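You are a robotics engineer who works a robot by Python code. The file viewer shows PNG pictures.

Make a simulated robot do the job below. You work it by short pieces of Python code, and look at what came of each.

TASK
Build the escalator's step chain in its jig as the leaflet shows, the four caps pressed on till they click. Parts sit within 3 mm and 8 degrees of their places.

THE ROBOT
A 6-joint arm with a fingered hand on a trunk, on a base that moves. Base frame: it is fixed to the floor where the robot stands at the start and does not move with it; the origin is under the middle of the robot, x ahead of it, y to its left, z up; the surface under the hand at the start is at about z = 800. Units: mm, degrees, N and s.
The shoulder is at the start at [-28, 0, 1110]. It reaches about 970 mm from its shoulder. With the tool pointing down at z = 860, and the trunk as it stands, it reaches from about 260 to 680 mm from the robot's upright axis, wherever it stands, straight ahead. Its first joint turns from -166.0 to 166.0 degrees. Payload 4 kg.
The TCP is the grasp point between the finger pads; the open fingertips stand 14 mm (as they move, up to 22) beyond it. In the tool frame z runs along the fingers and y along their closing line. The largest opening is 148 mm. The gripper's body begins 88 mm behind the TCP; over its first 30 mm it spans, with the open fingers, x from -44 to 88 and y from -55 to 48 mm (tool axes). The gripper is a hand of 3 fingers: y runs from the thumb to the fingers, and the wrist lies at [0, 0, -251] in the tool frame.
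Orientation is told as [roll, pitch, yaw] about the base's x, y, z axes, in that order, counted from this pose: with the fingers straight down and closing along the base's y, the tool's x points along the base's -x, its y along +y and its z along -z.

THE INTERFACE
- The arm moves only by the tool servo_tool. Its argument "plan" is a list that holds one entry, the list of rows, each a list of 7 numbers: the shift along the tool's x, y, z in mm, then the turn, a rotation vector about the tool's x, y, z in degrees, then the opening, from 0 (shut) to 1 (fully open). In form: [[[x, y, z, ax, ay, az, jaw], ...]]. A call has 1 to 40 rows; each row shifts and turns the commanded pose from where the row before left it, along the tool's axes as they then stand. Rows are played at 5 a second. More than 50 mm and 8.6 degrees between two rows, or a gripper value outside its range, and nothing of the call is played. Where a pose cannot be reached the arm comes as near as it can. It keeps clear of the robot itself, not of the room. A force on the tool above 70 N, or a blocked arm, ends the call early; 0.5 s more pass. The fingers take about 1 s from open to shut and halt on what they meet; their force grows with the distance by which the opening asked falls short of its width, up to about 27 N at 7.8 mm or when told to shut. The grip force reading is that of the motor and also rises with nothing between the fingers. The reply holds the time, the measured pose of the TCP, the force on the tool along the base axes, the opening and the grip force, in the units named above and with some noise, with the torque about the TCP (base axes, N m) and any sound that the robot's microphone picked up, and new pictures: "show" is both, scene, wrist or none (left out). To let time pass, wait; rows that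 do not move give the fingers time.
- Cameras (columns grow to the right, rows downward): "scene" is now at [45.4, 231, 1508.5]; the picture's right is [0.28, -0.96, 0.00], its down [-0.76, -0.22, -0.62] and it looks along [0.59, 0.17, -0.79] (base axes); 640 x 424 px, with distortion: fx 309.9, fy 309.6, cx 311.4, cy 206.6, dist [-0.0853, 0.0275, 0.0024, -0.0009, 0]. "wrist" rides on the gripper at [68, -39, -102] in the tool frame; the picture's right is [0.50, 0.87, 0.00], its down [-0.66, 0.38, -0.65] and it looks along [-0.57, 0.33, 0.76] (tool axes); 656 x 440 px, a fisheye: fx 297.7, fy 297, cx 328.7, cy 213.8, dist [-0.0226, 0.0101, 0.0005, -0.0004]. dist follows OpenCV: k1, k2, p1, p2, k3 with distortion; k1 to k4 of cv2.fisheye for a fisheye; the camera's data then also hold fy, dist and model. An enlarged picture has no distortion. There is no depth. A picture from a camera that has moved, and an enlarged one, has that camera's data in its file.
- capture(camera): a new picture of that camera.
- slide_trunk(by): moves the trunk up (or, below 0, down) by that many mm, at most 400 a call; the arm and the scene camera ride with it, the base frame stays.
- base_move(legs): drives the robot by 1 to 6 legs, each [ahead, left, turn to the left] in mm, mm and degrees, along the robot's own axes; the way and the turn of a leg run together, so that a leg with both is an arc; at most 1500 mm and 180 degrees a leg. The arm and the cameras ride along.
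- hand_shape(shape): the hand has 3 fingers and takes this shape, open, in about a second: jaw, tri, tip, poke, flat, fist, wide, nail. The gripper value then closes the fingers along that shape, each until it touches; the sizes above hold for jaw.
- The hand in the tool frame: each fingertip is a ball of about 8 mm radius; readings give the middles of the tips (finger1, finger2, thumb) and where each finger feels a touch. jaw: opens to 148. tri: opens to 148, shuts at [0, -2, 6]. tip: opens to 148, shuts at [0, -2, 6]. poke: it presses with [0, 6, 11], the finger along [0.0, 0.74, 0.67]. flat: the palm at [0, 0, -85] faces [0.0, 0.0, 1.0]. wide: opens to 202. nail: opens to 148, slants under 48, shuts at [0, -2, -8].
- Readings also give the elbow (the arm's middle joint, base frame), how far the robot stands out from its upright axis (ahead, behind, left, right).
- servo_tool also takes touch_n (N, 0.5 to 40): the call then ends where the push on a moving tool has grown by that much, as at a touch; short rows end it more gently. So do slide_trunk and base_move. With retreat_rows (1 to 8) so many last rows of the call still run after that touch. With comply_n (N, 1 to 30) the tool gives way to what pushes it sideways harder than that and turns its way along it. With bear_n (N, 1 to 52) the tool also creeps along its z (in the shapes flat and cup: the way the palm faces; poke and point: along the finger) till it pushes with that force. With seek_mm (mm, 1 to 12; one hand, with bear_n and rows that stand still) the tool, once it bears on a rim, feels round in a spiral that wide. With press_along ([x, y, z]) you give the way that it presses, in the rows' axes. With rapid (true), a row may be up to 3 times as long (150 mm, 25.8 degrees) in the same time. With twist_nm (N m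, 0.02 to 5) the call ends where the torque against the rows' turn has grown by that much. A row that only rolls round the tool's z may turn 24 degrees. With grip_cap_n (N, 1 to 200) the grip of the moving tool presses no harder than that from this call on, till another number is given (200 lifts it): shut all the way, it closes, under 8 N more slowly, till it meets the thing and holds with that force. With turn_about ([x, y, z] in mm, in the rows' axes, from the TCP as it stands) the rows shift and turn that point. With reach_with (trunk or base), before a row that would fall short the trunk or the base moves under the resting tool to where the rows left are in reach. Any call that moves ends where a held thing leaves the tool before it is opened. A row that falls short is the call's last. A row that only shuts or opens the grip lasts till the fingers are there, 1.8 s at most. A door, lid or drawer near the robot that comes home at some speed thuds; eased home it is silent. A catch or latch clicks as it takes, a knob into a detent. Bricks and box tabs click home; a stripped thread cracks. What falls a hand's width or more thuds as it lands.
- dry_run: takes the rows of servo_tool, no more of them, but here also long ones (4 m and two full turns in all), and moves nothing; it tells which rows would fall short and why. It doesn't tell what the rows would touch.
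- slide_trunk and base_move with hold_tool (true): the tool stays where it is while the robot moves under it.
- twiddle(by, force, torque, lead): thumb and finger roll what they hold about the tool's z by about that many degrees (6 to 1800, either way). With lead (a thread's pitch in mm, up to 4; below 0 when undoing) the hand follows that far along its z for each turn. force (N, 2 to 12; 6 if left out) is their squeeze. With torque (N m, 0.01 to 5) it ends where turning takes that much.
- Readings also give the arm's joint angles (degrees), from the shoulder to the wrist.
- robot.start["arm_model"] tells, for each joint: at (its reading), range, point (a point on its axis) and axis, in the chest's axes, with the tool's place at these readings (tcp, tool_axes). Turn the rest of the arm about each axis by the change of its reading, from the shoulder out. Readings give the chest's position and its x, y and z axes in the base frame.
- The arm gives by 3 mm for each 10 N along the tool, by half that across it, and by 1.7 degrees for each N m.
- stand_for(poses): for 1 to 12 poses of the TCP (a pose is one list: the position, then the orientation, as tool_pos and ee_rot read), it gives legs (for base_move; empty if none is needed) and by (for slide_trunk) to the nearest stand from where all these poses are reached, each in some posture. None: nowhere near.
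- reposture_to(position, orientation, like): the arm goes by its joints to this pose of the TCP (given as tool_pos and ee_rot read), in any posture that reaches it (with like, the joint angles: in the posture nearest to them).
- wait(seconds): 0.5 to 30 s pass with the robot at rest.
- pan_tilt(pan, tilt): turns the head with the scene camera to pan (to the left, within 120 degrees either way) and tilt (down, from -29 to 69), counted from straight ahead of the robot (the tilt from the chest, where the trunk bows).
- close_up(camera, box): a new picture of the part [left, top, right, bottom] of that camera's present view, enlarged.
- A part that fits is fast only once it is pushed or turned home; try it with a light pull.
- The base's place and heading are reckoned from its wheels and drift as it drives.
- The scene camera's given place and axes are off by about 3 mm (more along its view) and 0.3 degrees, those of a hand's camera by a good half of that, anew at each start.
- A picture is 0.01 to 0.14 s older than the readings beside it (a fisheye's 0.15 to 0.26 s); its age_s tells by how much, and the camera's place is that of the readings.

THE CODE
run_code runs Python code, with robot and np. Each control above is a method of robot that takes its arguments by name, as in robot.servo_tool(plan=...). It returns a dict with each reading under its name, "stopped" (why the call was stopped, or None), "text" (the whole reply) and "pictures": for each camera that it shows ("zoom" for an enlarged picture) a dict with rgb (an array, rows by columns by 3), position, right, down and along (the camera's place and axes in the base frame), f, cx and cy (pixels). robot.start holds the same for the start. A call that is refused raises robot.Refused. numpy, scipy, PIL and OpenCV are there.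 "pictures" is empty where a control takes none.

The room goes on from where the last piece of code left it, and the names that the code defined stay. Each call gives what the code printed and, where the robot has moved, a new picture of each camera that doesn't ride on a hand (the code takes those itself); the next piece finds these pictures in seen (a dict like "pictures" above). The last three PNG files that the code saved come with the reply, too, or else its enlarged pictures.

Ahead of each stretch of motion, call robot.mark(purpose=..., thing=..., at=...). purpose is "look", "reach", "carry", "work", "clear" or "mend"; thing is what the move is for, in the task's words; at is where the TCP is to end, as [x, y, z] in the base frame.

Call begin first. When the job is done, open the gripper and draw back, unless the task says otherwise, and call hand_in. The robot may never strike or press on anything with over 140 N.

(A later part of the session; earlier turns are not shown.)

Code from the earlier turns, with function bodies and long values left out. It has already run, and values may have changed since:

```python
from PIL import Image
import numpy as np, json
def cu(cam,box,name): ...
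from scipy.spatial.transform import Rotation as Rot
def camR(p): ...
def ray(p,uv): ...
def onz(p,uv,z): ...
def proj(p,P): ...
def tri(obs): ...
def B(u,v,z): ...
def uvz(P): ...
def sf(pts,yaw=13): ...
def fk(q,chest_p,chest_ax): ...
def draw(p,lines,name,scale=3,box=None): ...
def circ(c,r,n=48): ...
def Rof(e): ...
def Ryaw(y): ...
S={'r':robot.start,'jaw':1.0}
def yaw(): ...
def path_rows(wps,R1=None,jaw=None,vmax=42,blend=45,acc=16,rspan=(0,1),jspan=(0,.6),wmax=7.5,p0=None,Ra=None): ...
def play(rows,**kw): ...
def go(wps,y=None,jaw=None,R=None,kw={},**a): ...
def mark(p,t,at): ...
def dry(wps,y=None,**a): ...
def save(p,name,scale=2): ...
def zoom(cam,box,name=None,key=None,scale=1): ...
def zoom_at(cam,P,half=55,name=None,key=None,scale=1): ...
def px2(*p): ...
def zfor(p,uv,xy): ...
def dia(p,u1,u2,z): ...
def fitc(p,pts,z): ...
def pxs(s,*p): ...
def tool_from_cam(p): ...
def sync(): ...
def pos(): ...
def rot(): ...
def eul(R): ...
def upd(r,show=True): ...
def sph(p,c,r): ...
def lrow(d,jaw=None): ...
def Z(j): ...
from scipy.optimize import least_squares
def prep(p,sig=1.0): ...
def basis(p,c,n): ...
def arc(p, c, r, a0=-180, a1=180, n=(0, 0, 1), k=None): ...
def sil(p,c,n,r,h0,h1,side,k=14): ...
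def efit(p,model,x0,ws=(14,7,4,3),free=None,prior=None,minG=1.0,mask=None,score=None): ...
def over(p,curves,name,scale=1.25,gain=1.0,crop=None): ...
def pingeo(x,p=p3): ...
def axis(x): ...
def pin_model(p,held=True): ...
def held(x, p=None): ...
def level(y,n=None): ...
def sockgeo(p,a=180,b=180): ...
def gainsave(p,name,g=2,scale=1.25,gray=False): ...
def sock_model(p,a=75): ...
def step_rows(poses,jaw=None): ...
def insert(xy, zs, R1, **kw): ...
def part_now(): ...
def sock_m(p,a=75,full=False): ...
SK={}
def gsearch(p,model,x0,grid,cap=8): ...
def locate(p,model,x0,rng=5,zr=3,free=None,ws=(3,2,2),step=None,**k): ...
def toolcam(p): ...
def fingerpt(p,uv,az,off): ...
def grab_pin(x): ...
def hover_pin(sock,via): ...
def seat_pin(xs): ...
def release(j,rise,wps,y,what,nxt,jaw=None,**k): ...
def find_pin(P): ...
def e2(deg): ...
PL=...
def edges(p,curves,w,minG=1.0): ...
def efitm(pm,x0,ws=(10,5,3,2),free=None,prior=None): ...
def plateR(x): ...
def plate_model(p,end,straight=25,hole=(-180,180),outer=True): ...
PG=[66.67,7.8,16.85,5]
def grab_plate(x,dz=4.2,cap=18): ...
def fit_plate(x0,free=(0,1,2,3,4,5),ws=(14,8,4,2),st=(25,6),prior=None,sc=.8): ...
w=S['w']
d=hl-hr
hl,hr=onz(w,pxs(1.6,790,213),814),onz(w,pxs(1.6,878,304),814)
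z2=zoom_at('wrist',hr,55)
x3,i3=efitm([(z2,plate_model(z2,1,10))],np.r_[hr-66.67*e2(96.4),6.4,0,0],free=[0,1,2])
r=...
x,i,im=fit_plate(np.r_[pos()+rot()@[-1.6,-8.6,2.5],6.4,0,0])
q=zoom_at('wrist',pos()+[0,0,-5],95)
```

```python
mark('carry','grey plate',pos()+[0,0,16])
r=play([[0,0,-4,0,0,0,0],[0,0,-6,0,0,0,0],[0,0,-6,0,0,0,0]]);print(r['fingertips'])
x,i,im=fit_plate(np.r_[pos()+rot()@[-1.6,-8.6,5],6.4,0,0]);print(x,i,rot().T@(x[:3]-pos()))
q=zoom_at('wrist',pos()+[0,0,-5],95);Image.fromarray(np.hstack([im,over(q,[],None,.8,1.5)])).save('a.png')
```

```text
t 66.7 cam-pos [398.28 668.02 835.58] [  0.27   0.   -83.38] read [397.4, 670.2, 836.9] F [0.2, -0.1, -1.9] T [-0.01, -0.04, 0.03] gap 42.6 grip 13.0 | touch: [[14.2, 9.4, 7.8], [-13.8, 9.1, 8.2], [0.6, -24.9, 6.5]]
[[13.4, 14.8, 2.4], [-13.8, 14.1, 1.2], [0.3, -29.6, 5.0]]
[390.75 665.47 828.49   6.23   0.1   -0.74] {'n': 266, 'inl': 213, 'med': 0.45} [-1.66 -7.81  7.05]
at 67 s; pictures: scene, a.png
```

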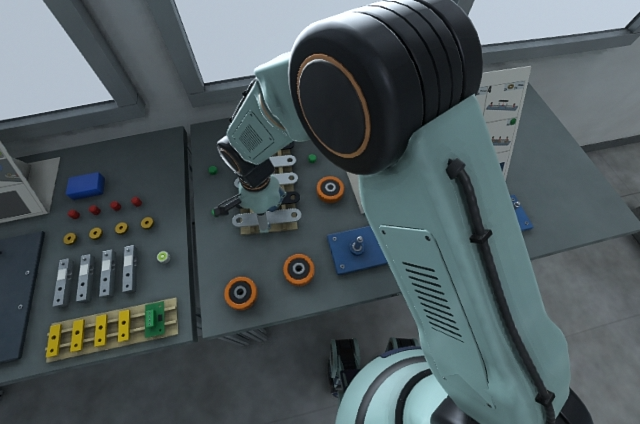

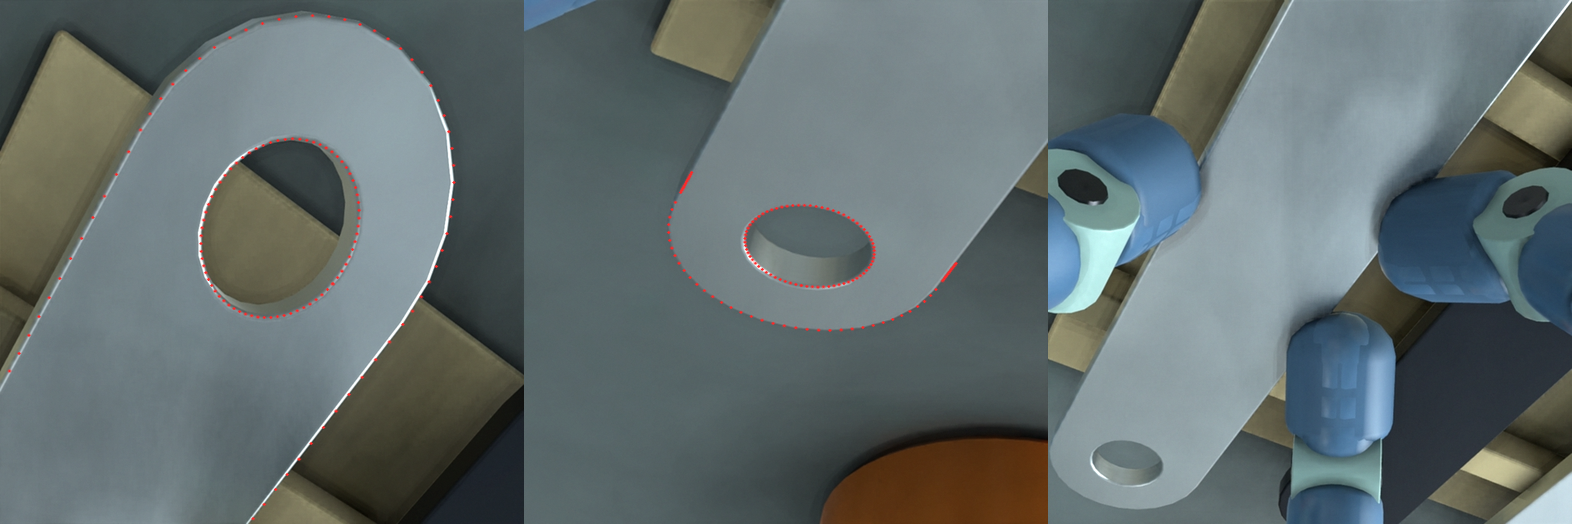

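```python
r=upd(robot.wait(seconds=1.5));print(r['fingertips'])
x,i,im=fit_plate(np.r_[pos()+rot()@[-1.66,-7.8,7],6.3,0,-.7]);print(x,i,rot().T@(x[:3]-pos()))
print(SK)
```

```text
t 68.2 cam-pos [398.33 667.97 835.28] [  0.24  -0.02 -83.39] read [397.4, 670.2, 836.7] F [0.3, -0.4, -2.2] T [0.0, -0.03, 0.0] gap 42.6 grip 13.3 | mean force: [0.16, 0.0, -2.0] | touch: [[13.8, 9.0, 7.6], [-13.3, 8.7, 7.9], [0.8, -24.7, 6.0]]
[[13.4, 14.8, 2.4], [-13.8, 14.1, 1.2], [0.3, -29.6, 5.0]]
[390.77 665.43 828.19   6.21   0.22  -0.75] {'n': 266, 'inl': 207, 'med': 0.39} [-1.66 -7.82  7.06]
{1: array([322.2 , 451.47, 818.56]), 2: array([352.83, 320.16, 817.26]), 3: array([382.69, 190.8 , 819.29])}
at 68 s; pictures: scene, 194_zoom.png, 196_zoom.png
```

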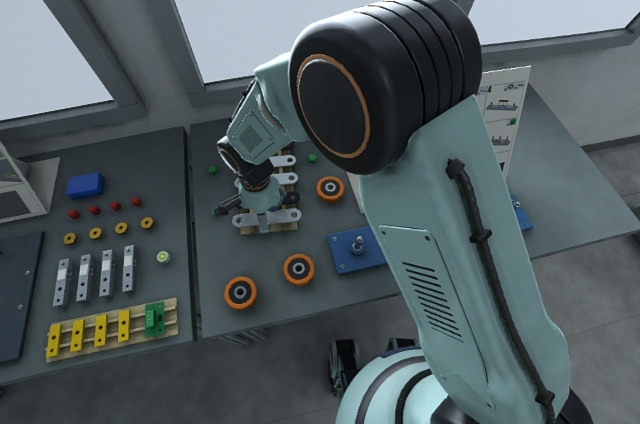

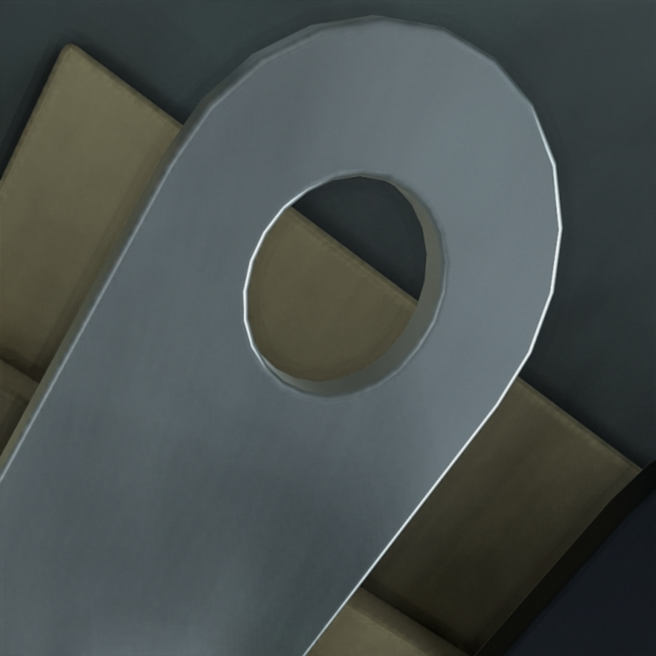

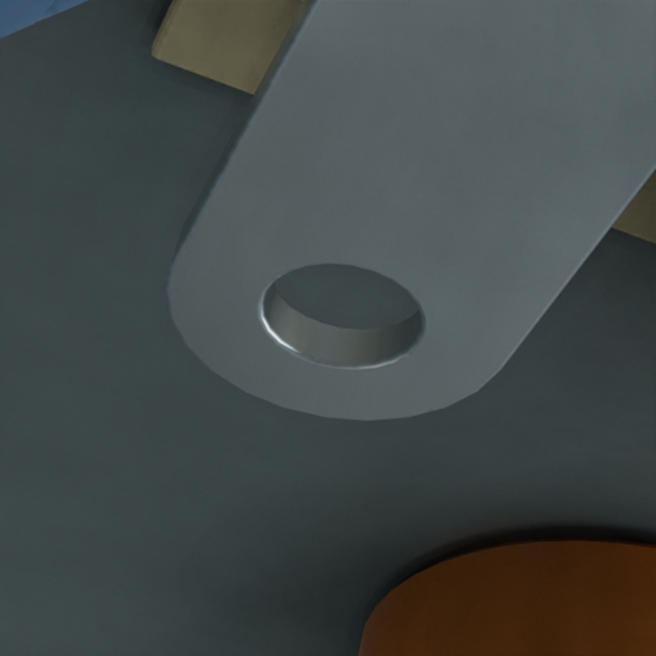

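```python
def held_plate(x):
    S['ho']=rot().T@(np.array(x[:3])-pos());S['hR']=rot().T@plateR(x);S['hn']=S['hR'][:,2]
def plate_guess():
    R=rot()@S['hR'];e=Rot.from_matrix(R).as_euler('yxz',degrees=True);return np.r_[part_now(),e[2],e[0],e[1]]
def plate_tool(head): return Rot.from_euler('z',head,degrees=True).as_matrix()@S['hR'].T
held_plate(x);print(plate_guess())
JH=13.1;SK[4]=SK[3]-133.4*e2(JH+90)
def hover_plate(A,Bp,via=[]):
    R1=plate_tool(JH);c=(A+Bp)/2+25*e2(JH);c[2]=895;tgt=c-R1@S['ho'];mark('carry','plate',tgt)
    p=pos();go([np.array([p[0],p[1],tgt[2]+6])]+via+[tgt],R=R1,blend=40,vmax=38,acc=12,rspan=(.15,.9))
hover_plate(SK[3],SK[4])
save(S['w'],'w.png',1.4)
```

```text
[390.77 665.43 828.19   6.21   0.22  -0.75]
t 72.4 cam-pos [427.02 131.69 902.22] [  0.06   0.76 -76.92] read [426.1, 136.0, 902.7] F [0.5, 0.9, -1.2] T [0.0, -0.01, -0.01] gap 42.0 grip 12.8 | touch: [[13.2, 9.7, 9.7], [-13.1, 8.7, 10.0], [-0.4, -25.9, 5.8]]
at 72 s; pictures: scene, w.png
```

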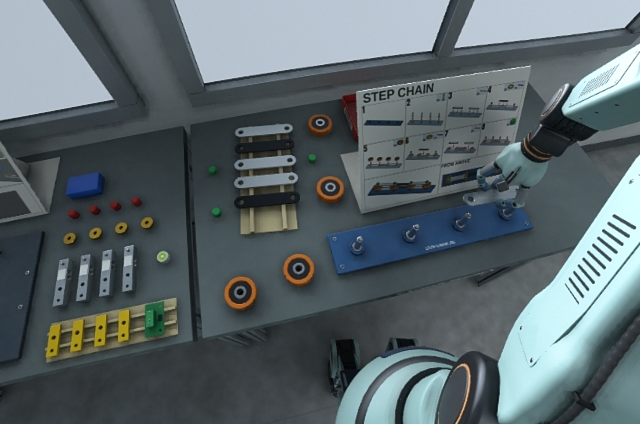

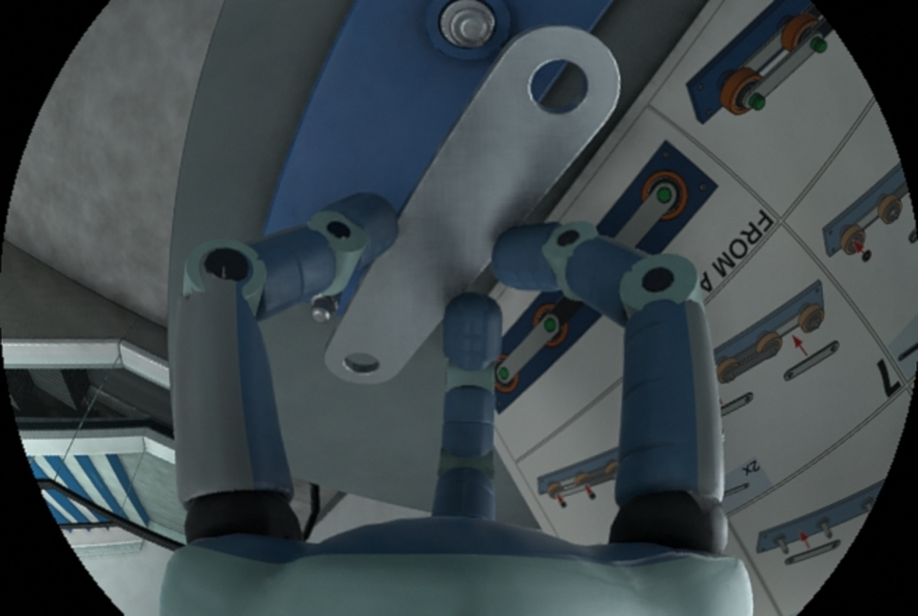

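```python
x,i,im=fit_plate(plate_guess(),ws=(20,12,6,3,2));print(x,i,rot().T@(x[:3]-pos()),S['r']['fingertips']);xpl=x
w=S['w'];A0=onz(w,pxs(1.4,467,26),873.5);B0=onz(w,pxs(1.4,321,316),873.5);print(A0,B0,np.linalg.norm(A0-B0))
za,zb=zoom_at('wrist',A0,45),zoom_at('wrist',B0,45)
Image.fromarray(np.vstack([im,np.hstack([over(za,[],None,.8,1.3),over(zb,[],None,.8,1.3)])])).save('a.png')
```

```text
[419.71 128.32 897.    12.28   6.34   1.52] {'n': 266, 'inl': 106, 'med': 0.64} [-1.7  -7.88  5.19] [[13.3, 14.1, 2.3], [-13.1, 14.4, 2.6], [0.3, -29.6, 5.0]]
[378.92 187.87 873.5 ] [410.91  59.78 873.5 ] 132.02735651719257
at 72 s; pictures: a.png
```

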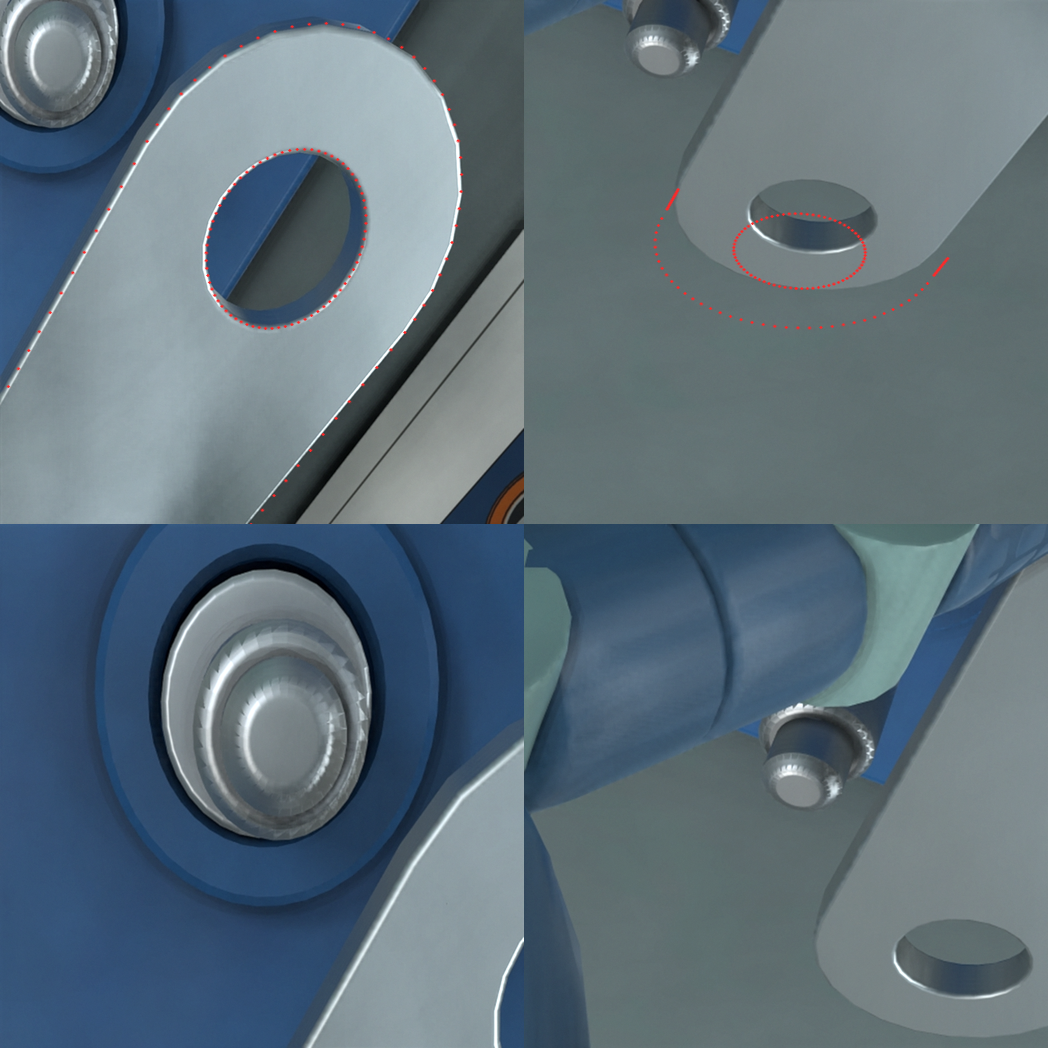

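```python
def fit_plate(x0,free=(0,1,2,3,4,5),st=(25,6),sc=.7,rng=9):
    x0=np.array(x0,float);R=plateR(x0);zl,zr_=zoom_at('wrist',x0[:3]+R[:,1]*60,65),zoom_at('wrist',x0[:3]-R[:,1]*66,50)
    pm=[(zl,plate_model(zl,1,st[0])),(zr_,plate_model(zr_,-1,st[1]))];us=[]
    for (p,m),e in zip(pm,(1,-1)):
        y=gsearch(p,m,x0,[([1,0,0],rng,.3),([0,1,0],rng,.3)]);us.append(proj(p,y[:3]+e*PG[0]*R[:,1]))
    def res(y):
        Ry=plateR(y);return np.r_[np.concatenate([proj(p,y[:3]+e*PG[0]*Ry[:,1])-u for (p,m),e,u in zip(pm,(1,-1),us)]),(y-x0)*[1,1,.5,1,1,1]]
    x1=x0.copy();f=list(free);x1[f]=least_squares(lambda z:res(np.array([z[f.index(k)] if k in f else x0[k] for k in range(6)])),x0[f]).x
    x,i=efitm(pm,x1,ws=(12,7,4,2),free=free);return x,i,np.hstack([over(p,m(x),None,sc,1.3) for p,m in pm])
g=plate_guess();g[4]=6
x,i,im=fit_plate(g);print(x,i,rot().T@(x[:3]-pos()));xpl=x
xs,i=locate(za,lambda x:[arc(za,x[:3]-[0,0,1],18.15),arc(za,x[:3],17.15),arc(za,x[:3],12.5)],np.r_[A0[:2],818.5],5,4);print('sock',xs,i)
def tip_model(p,sh=(-180,180),tp=(-180,180)):
    # x = middle of the pin's top face
    return lambda x:[arc(p,x[:3],2.5),arc(p,x[:3]-[0,0,1.5],4.9,*tp)]+([arc(p,x[:3]-[0,0,8.8],7,*sh)] if sh else [])
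xa,i=locate(za,lambda x:[arc(za,x[:3],11)],np.r_[xs[:2],xs[2]-.3],1.5,0);print('head',xa,i)
xt,i=locate(za,tip_model(za),np.r_[xa[:2],xs[2]+54.8],1.5,0);print('tip',xt,i)
mb=tip_model(zb,(60,110));xb,i=locate(zb,mb,np.r_[B0[:2],xs[2]+54.8],4,0);print('far tip',xb,i,np.linalg.norm(xb[:2]-xa[:2]),np.degrees(np.arctan2(*(xa-xb)[1::-1]))-90)
Image.fromarray(np.hstack([im,over(za,tip_model(za)(xt)+[arc(za,xa,11),arc(za,xs,17.15)],None,.7,1.3),over(zb,mb(xb),None,.7,1.3)])).save('a.png')
```

```text
[420.11 128.43 893.74  12.46   5.26   3.76] {'n': 266, 'inl': 215, 'med': 0.42} [-1.72 -7.47  8.45]
sock [380.38 188.61 817.88] {'n': 216, 'inl': 184, 'med': 0.14}
head [380.6  188.32 817.58] {'n': 72, 'inl': 37, 'med': 0.63}
tip [380.71 188.29 872.68] {'n': 216, 'inl': 106, 'med': 0.55}
far tip [411.36  57.27 872.68] {'n': 154, 'inl': 97, 'med': 0.63} 134.61033573686504 13.208173653591174
at 72 s; pictures: a.png
```

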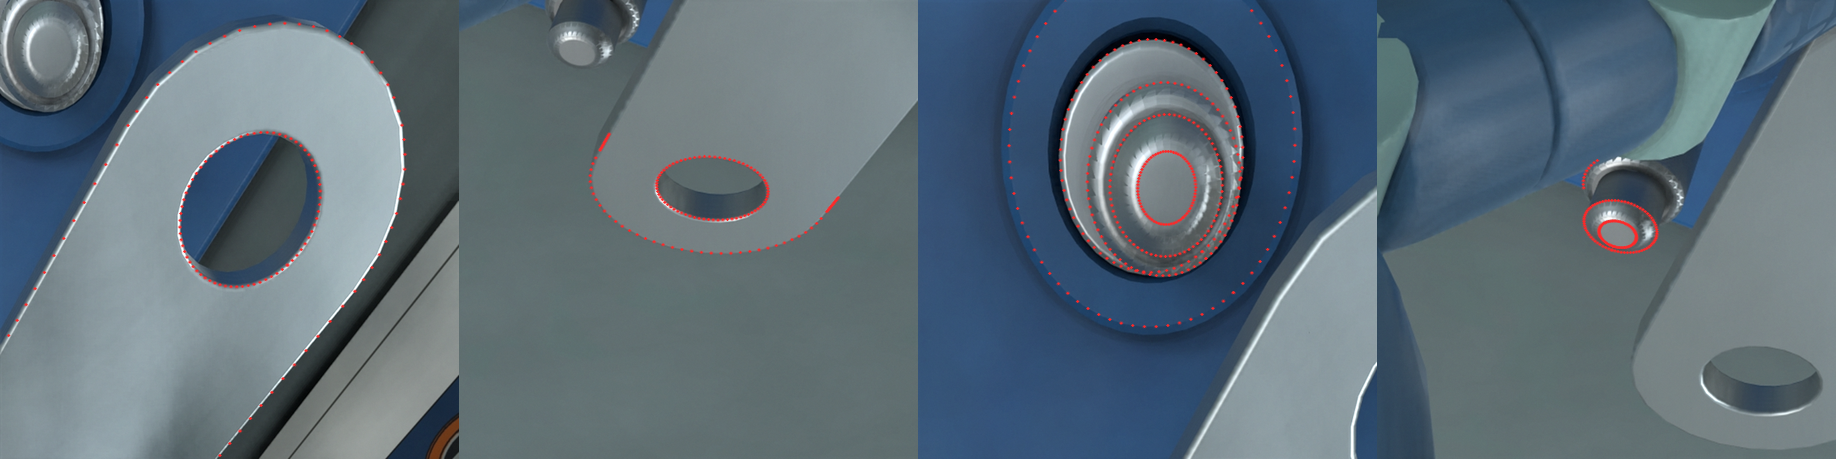

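```python
def sock_m(p,a=75,full=False):
    def m(x):
        c=np.array(x[:3])
        if full: return [arc(p,c-[0,0,1],18.,-80,80),arc(p,c-[0,0,9],18.,-60,60),arc(p,c,12.4,-180,180),arc(p,c-[0,0,1],11.4,-60,60),arc(p,c,17.,110,250)]
        return [arc(p,c-[0,0,9],18.,-60,60),arc(p,c-[0,0,1],18.,-a,a),arc(p,c,17.,-a,a),arc(p,c,12.4,-a-10,a+10),arc(p,c-[0,0,1],11.4,-50,50)]
    return m
held_plate(xpl);R1=plate_tool(13.2);c=np.array([395.8,123.4,883.5]);tgt=c-R1@S['ho'];mark('carry','grey plate',tgt)
go([tgt+[3,1,4],tgt],R=R1,vmax=9,acc=5,blend=5,rspan=(0,.8))
g=plate_guess();x,i,im=fit_plate(g);print(g,x,i,rot().T@(x[:3]-pos()));xpl=x
hl=x[:3]+plateR(x)[:,1]*PG[0];za=zoom_at('wrist',hl,45)
xt,i=locate(za,tip_model(za,None),[380.55,188.3,874.1],3,0);print('tip',xt,i,'hole',hl)
Image.fromarray(np.hstack([im,over(za,tip_model(za,None)(xt),None,.7,1.3)])).save('a.png')
```

```text
t 73.7 cam-pos [402.12 127.6  892.91] [  5.24  -3.09 -76.09] read [400.4, 130.6, 894.3] F [0.2, 0.0, -2.2] T [0.04, -0.01, -0.02] gap 42.0 grip 12.6 | touch: [[12.9, 9.5, 9.9], [-12.6, 8.7, 10.2], [0.3, -25.0, 6.4]]
[396.18 123.85 883.91  13.57   0.05  -0.04] [396.12 123.98 884.05  13.62   0.27  -0.06] {'n': 266, 'inl': 218, 'med': 0.33} [-1.59 -7.48  8.3 ]
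tip [379.3  189.52 874.1 ] {'n': 144, 'inl': 56, 'med': 0.54} hole [380.42 188.78 883.99]
at 74 s; pictures: scene, a.png
```

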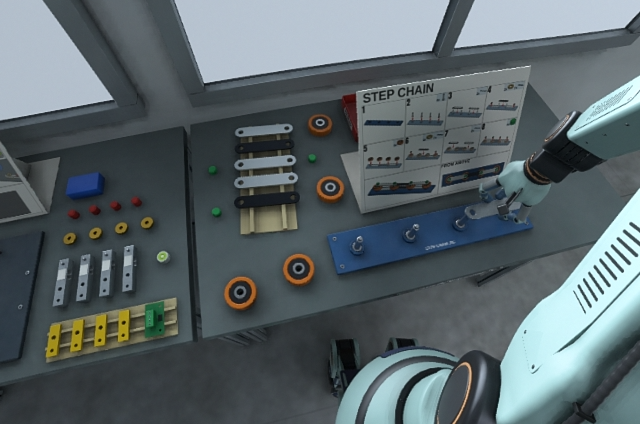

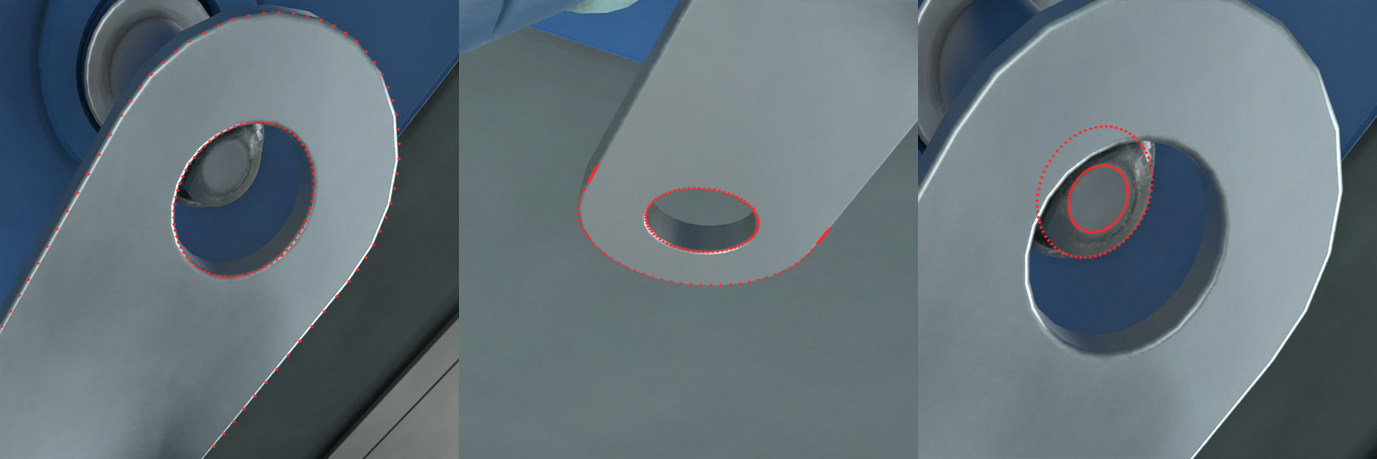

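```python
def lower_plate(x,tip,head,ztop,touch=4):
    held_plate(x);R1=plate_tool(head);c=np.array(tip[:2])-PG[0]*e2(head+90)[:2];z0=x[2]
    zs=[z0-2.5]+list(np.arange(z0-7,ztop+1.5,-5))+[ztop,ztop-2,ztop-3.5]
    mark('carry','plate',np.r_[c,ztop]-R1@S['ho'])
    r=insert(c,zs,R1,touch_n=touch);print('rows',len(zs))
    x,i,im=fit_plate(plate_guess());print(x,i,rot().T@(x[:3]-pos()));Image.fromarray(im).save('a.png');return x
x=lower_plate(xpl,xt,13.4,824.3)
```

```text
t 77.1 cam-pos [401.04 129.99 835.07] [  5.78  -3.17 -76.55] read [399.7, 133.0, 835.9] F [0.5, 0.2, -2.0] T [0.04, 0.01, 0.01] gap 40.9 grip 12.6 | touch: [[13.4, 9.2, 10.9], [-12.6, 9.4, 9.8], [0.1, -25.3, 5.9]] | stopped in row 14: the force on the tool changed by as much as was asked; the commanded pose now lies on the row's line, as far along as the tool got
rows 15
[395.   126.23 825.73  13.03   0.58   0.1 ] {'n': 266, 'inl': 150, 'med': 0.35} [-1.73 -7.67  8.72]
at 77 s; pictures: scene, a.png
```

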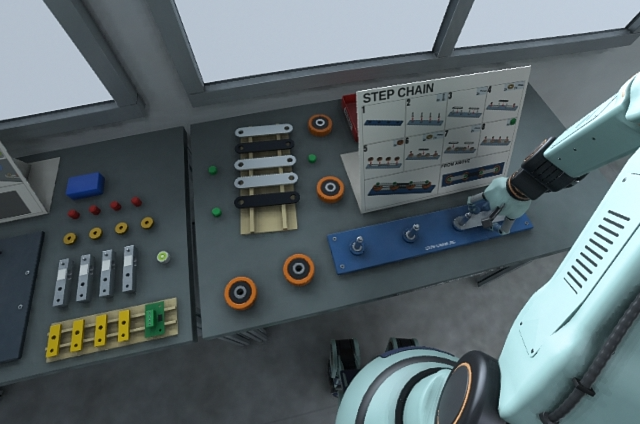

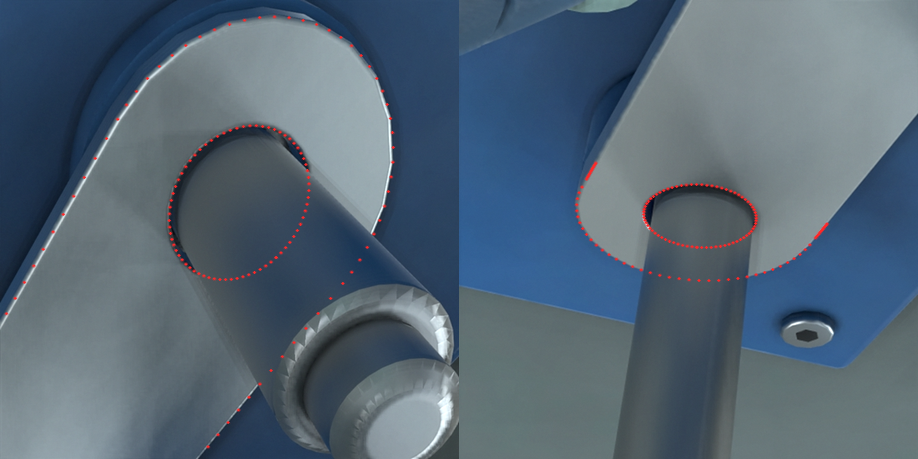

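```python
PL[2]=np.array([448.5,672,814]);PL[3]=np.array([506.5,678.3,814]);PL[4]=np.array([564.5,685,814])
P=PL[3]+8*e2(6.5)+[0,0,42]
release(0.37,72,[B(470,400,910),P+[-8,-25,35],P],-83.5,'plate','grey plate',blend=35,rspan=(.1,.8))
x,i,im=fit_plate(np.r_[PL[3],6.4,0,0],free=(0,1,2,3));print(x,i);Image.fromarray(im).save('a.png');xpl=x
print(S['r']['fingertips'])
```

```text
t 82.1 cam-pos [510.59 677.85 857.59] [ -0.13   0.18 -83.52] read [511.2, 680.0, 857.9] F [-0.2, 0.1, 0.2] T [-0.02, -0.04, 0.0] gap 54.7 grip 0.0 | 
[504.13 676.97 814.68   6.48   0.     0.  ] {'n': 266, 'inl': 212, 'med': 0.51}
[[30.6, 17.4, 5.8], [-29.8, 16.7, 4.6], [0.0, -35.0, 6.0]]
at 82 s; pictures: scene, a.png
```

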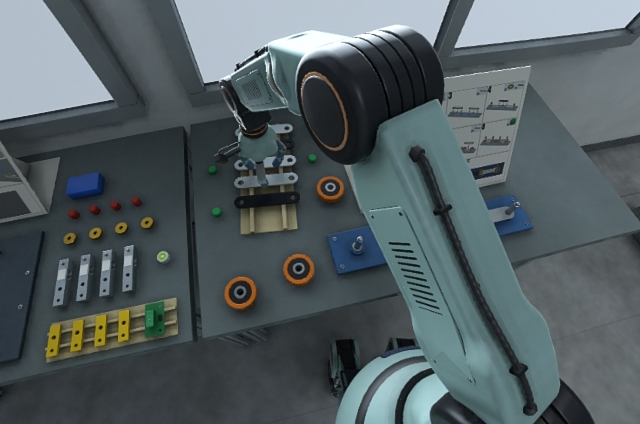

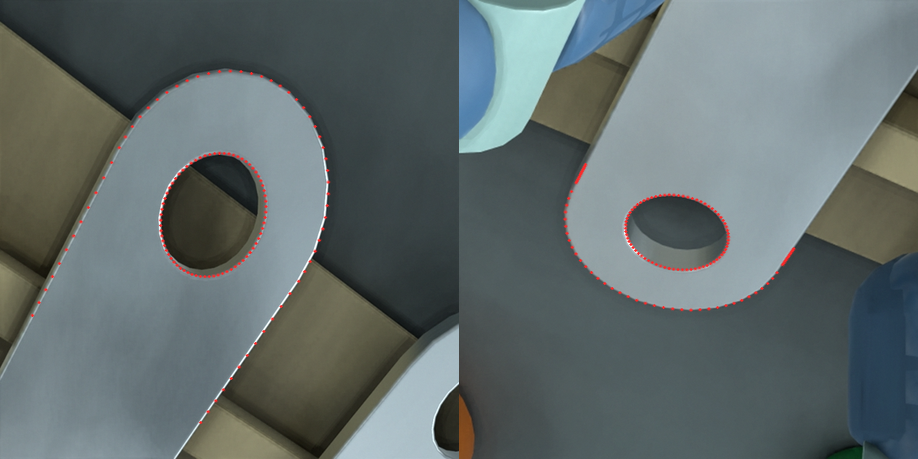

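```python
x=xpl;R1=Ryaw(x[3]-90);c=np.array(x[:3])+8.5*e2(x[3])-1.0*e2(x[3]+90);mark('reach','grey plate',c+[0,0,4])
r=play(step_rows([(c+[0,0,h],R1) for h in (36,28,20,14,10,7,5,3,1)]),touch_n=4);print(r['fingertips'])
x,i,im=fit_plate(xpl,free=(0,1,2,3));print(x,i,rot().T@(x[:3]-pos()))
q=zoom_at('wrist',pos()+[0,0,-5],110);gainsave(q,'a.png',scale=1.3)
```

```text
t 84.4 cam-pos [516.19 677.32 824.56] [  0.31   0.13 -83.42] read [514.5, 680.1, 826.1] F [0.3, -1.0, 1.2] T [-0.01, -0.01, 0.02] gap 55.3 grip 0.1 | touch: [[35.1, 15.3, 13.2], [-34.8, 14.6, 12.3], -] | stopped in row 7: the force on the tool changed by as much as was asked; the commanded pose now lies on the row's line, as far along as the tool got
[[30.0, 18.0, 4.8], [-30.0, 18.1, 6.4], [0.0, -35.0, 6.0]]
[506.11 676.44 816.24   6.59   0.     0.  ] {'n': 266, 'inl': 193, 'med': 0.61} [  0.27 -10.16   8.27]
at 84 s; pictures: scene, a.png
```

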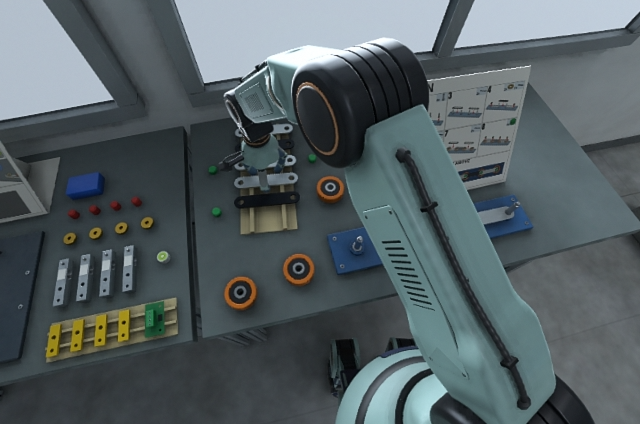

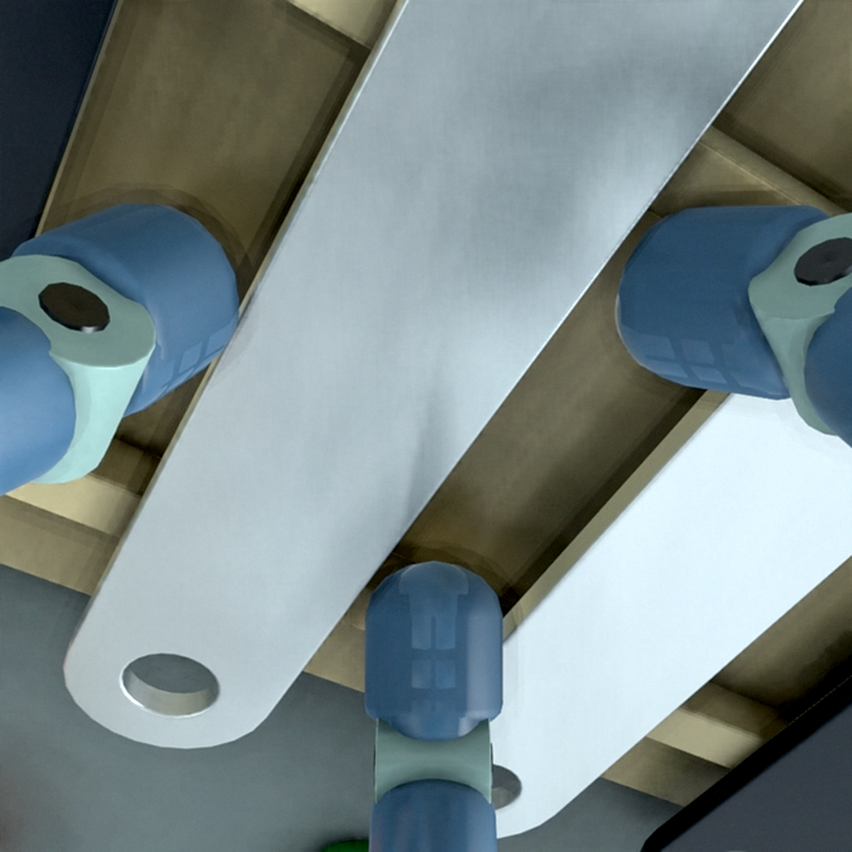

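```python
r=play([[0,-.8,1.4,0,0,0,.34],[0,-.4,1.4,0,0,0,.31],[0,0,1.3,0,0,0,.28],[0,0,1.2,0,0,0,.245],[0,0,1.2,0,0,0,.21]],grip_cap_n=4);print(r['fingertips'])
x,i,im=fit_plate(np.r_[pos()+rot()@[0,-9,3],6.5,0,0]);print(x,i,rot().T@(x[:3]-pos()))
q=zoom_at('wrist',pos()+[0,0,-5],110);gainsave(q,'a.png',scale=1.1)
```

```text
t 85.7 cam-pos [512.85 677.75 820.31] [  0.29   0.24 -83.49] read [512.0, 679.6, 820.9] F [0.2, 0.6, 3.9] T [0.03, 0.05, 0.0] gap 46.6 grip 3.9 | touch: [[24.5, 8.5, 4.6], [-23.0, 8.2, 4.7], [0.1, -25.0, 5.2]]
[[23.7, 15.2, 5.2], [-22.8, 15.0, 4.6], [-0.3, -31.6, 6.1]]
[504.62 676.83 816.4    6.42   0.59   0.12] {'n': 266, 'inl': 202, 'med': 0.46} [-0.   -8.31  3.87]
at 86 s; pictures: scene, a.png
```

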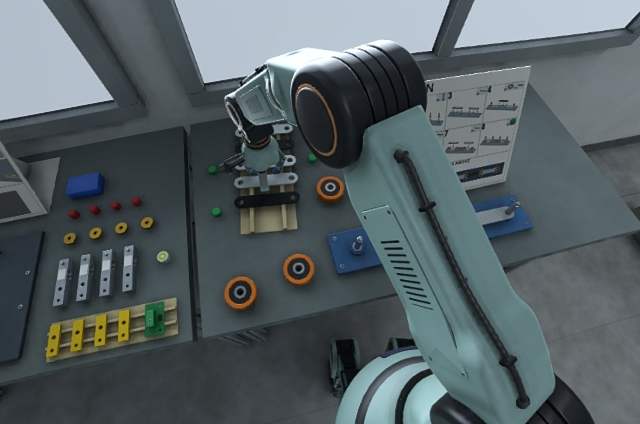

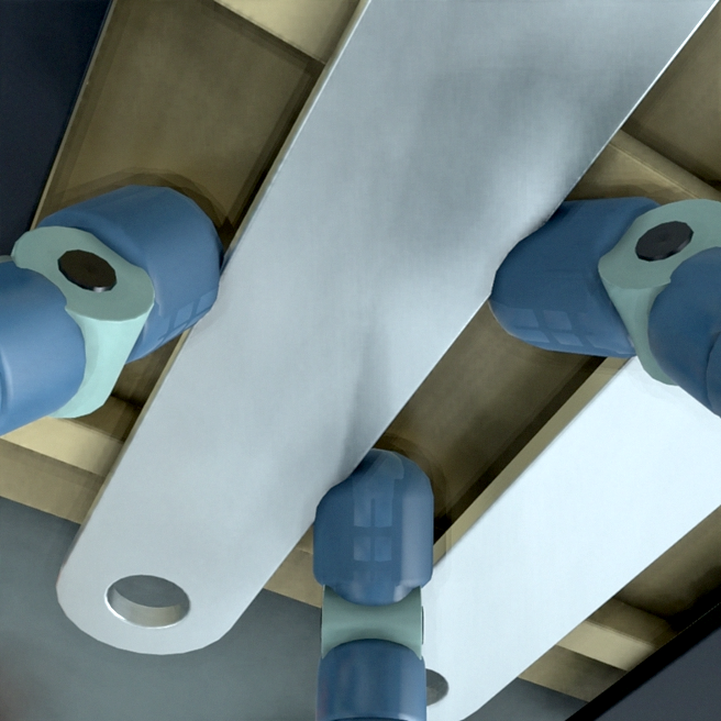

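```python
r=play([[0,0,1.4,0,0,0,.18],[0,0,1.2,0,0,0,.15]],grip_cap_n=5);print(r['fingertips'])
r=play([Z(0)],grip_cap_n=12);print(r['fingertips'])
x,i,im=fit_plate(np.r_[pos()+rot()@[0,-8.3,2],6.5,0,0]);print(x,i,rot().T@(x[:3]-pos()));held_plate(x)
```

```text
t 86.4 cam-pos [514.28 676.66 817.87] [  0.14   0.27 -83.4 ] read [512.7, 680.7, 819.2] F [-1.5, 0.2, 5.2] T [-0.01, 0.09, 0.0] gap 44.9 grip 5.1 | touch: [[22.6, 8.2, 5.4], [-22.8, 8.9, 4.9], [0.4, -29.2, 9.4]]
[[23.4, 14.4, 5.5], [-22.9, 14.1, 5.0], [-0.3, -31.6, 6.1]]
t 87.1 cam-pos [514.57 678.09 817.43] [ -0.01   0.22 -83.45] read [512.6, 680.6, 818.7] F [0.1, 0.4, 4.6] T [-0.06, 0.15, 0.02] gap 42.7 grip 11.8 | mean force: [-0.88, 0.2, 4.92] | touch: [[18.8, 8.4, 5.1], [-17.2, 8.2, 3.7], [0.3, -28.2, 7.4]]
[[18.5, 13.3, 4.5], [-18.1, 13.5, 3.9], [0.4, -30.9, 6.9]]
[505.6  677.12 816.65   6.45   0.65   0.1 ] {'n': 266, 'inl': 197, 'med': 0.45} [ 0.06 -9.02  0.78]
at 87 s; pictures: scene, 259_zoom.png, 261_zoom.png
```

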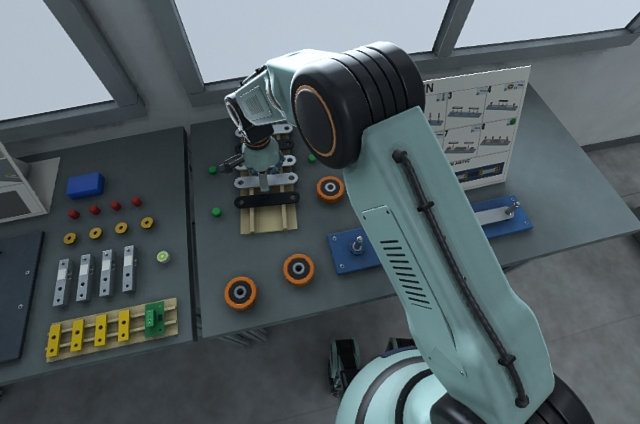

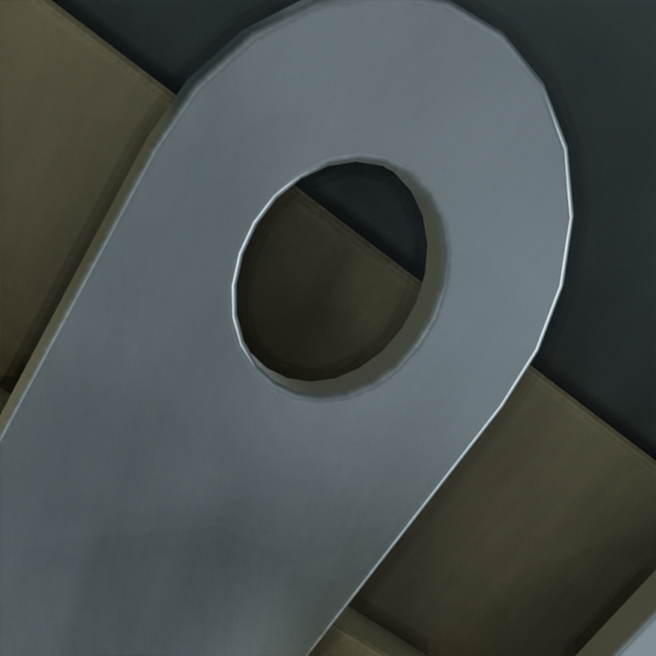

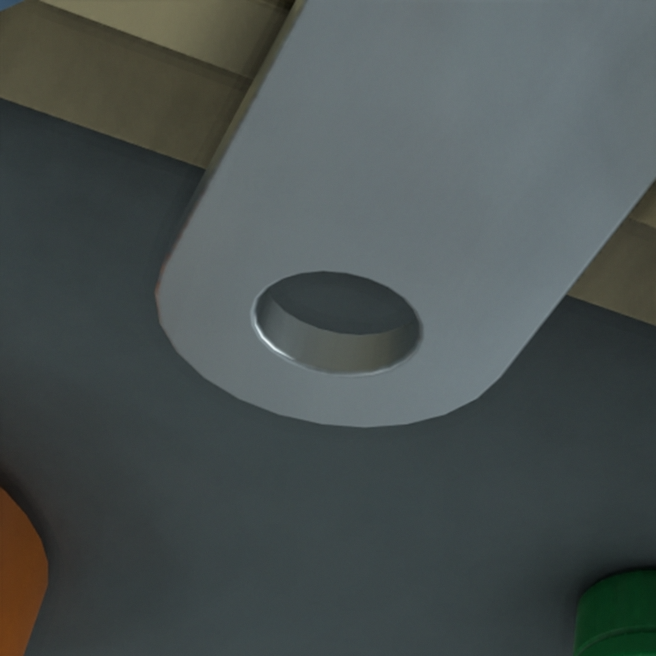

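```python
S['ho'][2]+=1.3
def measure_pins(A,Bp,ztip=874.1,base=None):
    x,i,im=fit_plate(plate_guess());print('plate',x,i,rot().T@(x[:3]-pos()));held_plate(x)
    za,zb=zoom_at('wrist',np.r_[A[:2],ztip-10],45),zoom_at('wrist',np.r_[Bp[:2],ztip],45)
    ma=tip_model(za);xt,i=locate(za,ma,np.r_[A[:2],ztip],6,0);print('near tip',xt,i)
    mb=tip_model(zb,None);xb,i=locate(zb,mb,np.r_[Bp[:2]+xt[:2]-A[:2],ztip],4,0)
    d=xt-xb;print('far tip',xb,i,np.linalg.norm(d))
    def along(P,p,z): o=p['position'];return o+(P-o)*(z-o[2])/(P[2]-o[2])
    from scipy.optimize import brentq
    z=brentq(lambda z:np.linalg.norm(along(xt,za,z)-along(xb,zb,z))-133.33,ztip-20,ztip+20)
    ta,tb=along(xt,za,z),along(xb,zb,z);d=ta-tb;head=np.degrees(np.arctan2(d[1],d[0]))-90;print('tips',ta,tb,'heading',head)
    Image.fromarray(np.hstack([im,over(za,ma(xt),None,.7,1.3),over(zb,mb(xb),None,.7,1.3)])).save('a.png')
    return x,ta,tb,head
hover_plate(SK[1],SK[2])
xpl,ta,tb,head=measure_pins(SK[1]+[-1.5,-1,0],SK[2]+[-1.5,-1,0])
```

```text
t 90.3 cam-pos [378.07 411.06 898.71] [  1.27  -0.01 -76.89] read [377.2, 414.9, 897.7] F [0.4, 0.7, -0.3] T [0.0, -0.06, -0.01] gap 18.7 grip 0.1 | stopped in row 14: the held thing left the tool; the commanded pose is now the measured one
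plate [375.95 412.53 896.17  14.11  -4.72   2.66] {'n': 266, 'inl': 56, 'med': 0.54} [ 1.91 -1.78  2.51]
near tip [319.96 450.31 874.1 ] {'n': 216, 'inl': 109, 'med': 1.06}
far tip [353.46 321.59 874.1 ] {'n': 144, 'inl': 13, 'med': 0.59} 133.00749246659532
tips [319.95 450.26 873.8 ] [353.54 321.23 873.8 ] heading 14.587786345724922
at 91 s; pictures: scene, a.png
```

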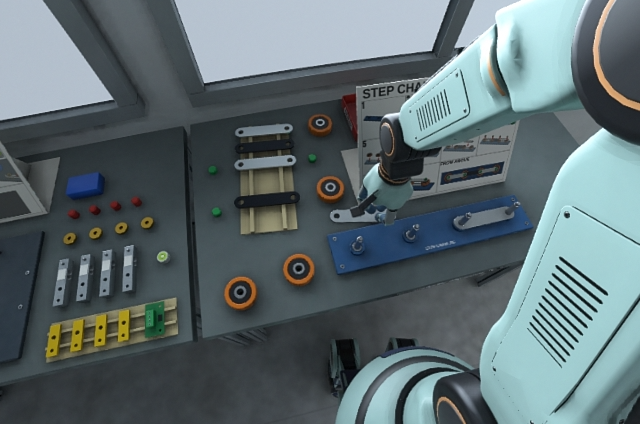

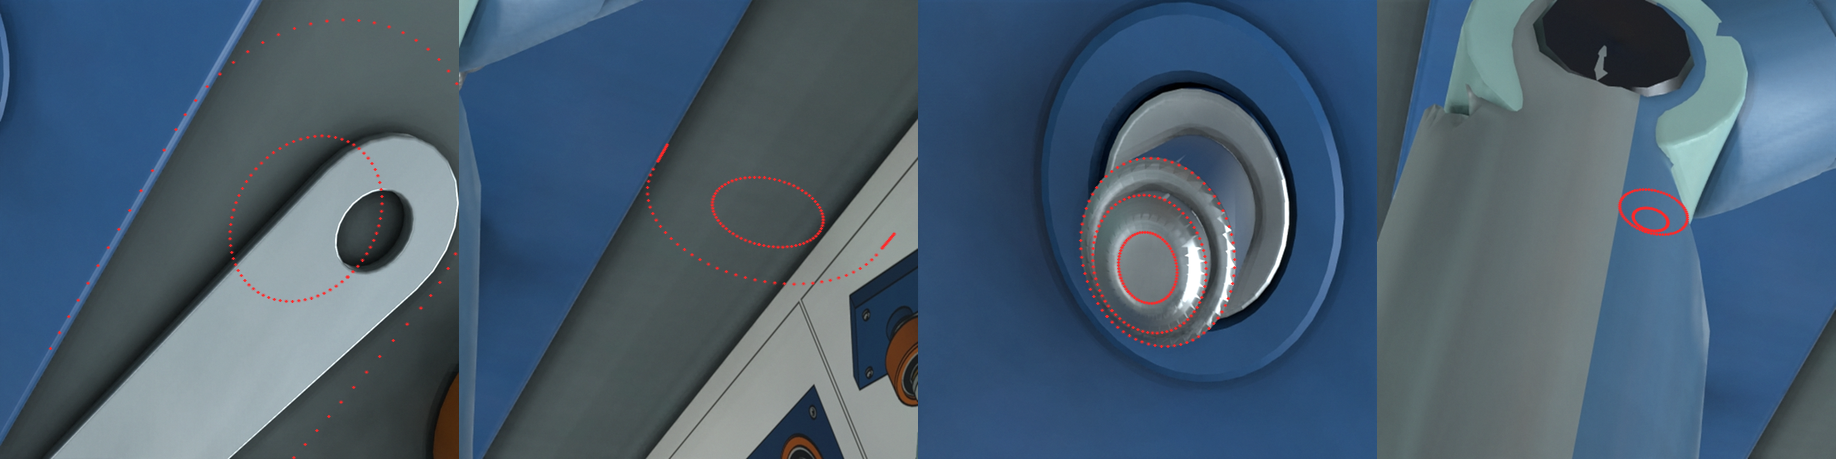

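```python
print(S['r']['text'])
save(S['w'],'w.png',1.5)
zoom('scene',[310,165,430,255],'b.png','drop',1.6);
```

```text
time: 90.3
tool_pos: [377.2, 414.9, 897.7]
ee_rot: [1.1, 0.0, -77.0]
force: [0.4, 0.7, -0.3]
wrist_torque: [0.0, -0.06, -0.01]
finger_gap: 18.7
grasp_force: 0.1
shape: jaw
fingertips: [[13.5, 7.5, 6.4], [-14.6, 7.7, 5.9], [-0.2, -19.4, 6.1]]
joint angles: [-10.1, 15.0, 0.0, 129.7, -3.2, 25.9, 0.0]
elbow: [186.7, 371.4, 1437.1]
joints allow a turn about the tool's z of: [170.0, -170.0]
trunk travel left (down, up): [-261.0, 56.0]
robot x, y, heading: [31.0, 347.7, 0.4]
stands out: [394.0, 287.0, 335.0, 260.0]
chest position: [-24.0, 348.7, 1115.5]
chest axes: [[0.9894, 0.0041, -0.1454], [-0.0041, 1.0, -0.0001], [0.1454, 0.0007, 0.9894]]
head pan, tilt: [0.0, 61.9]
stopped in row 14: the held thing left the tool; the commanded pose is now the measured one
at 91 s; pictures: w.png, b.png
```

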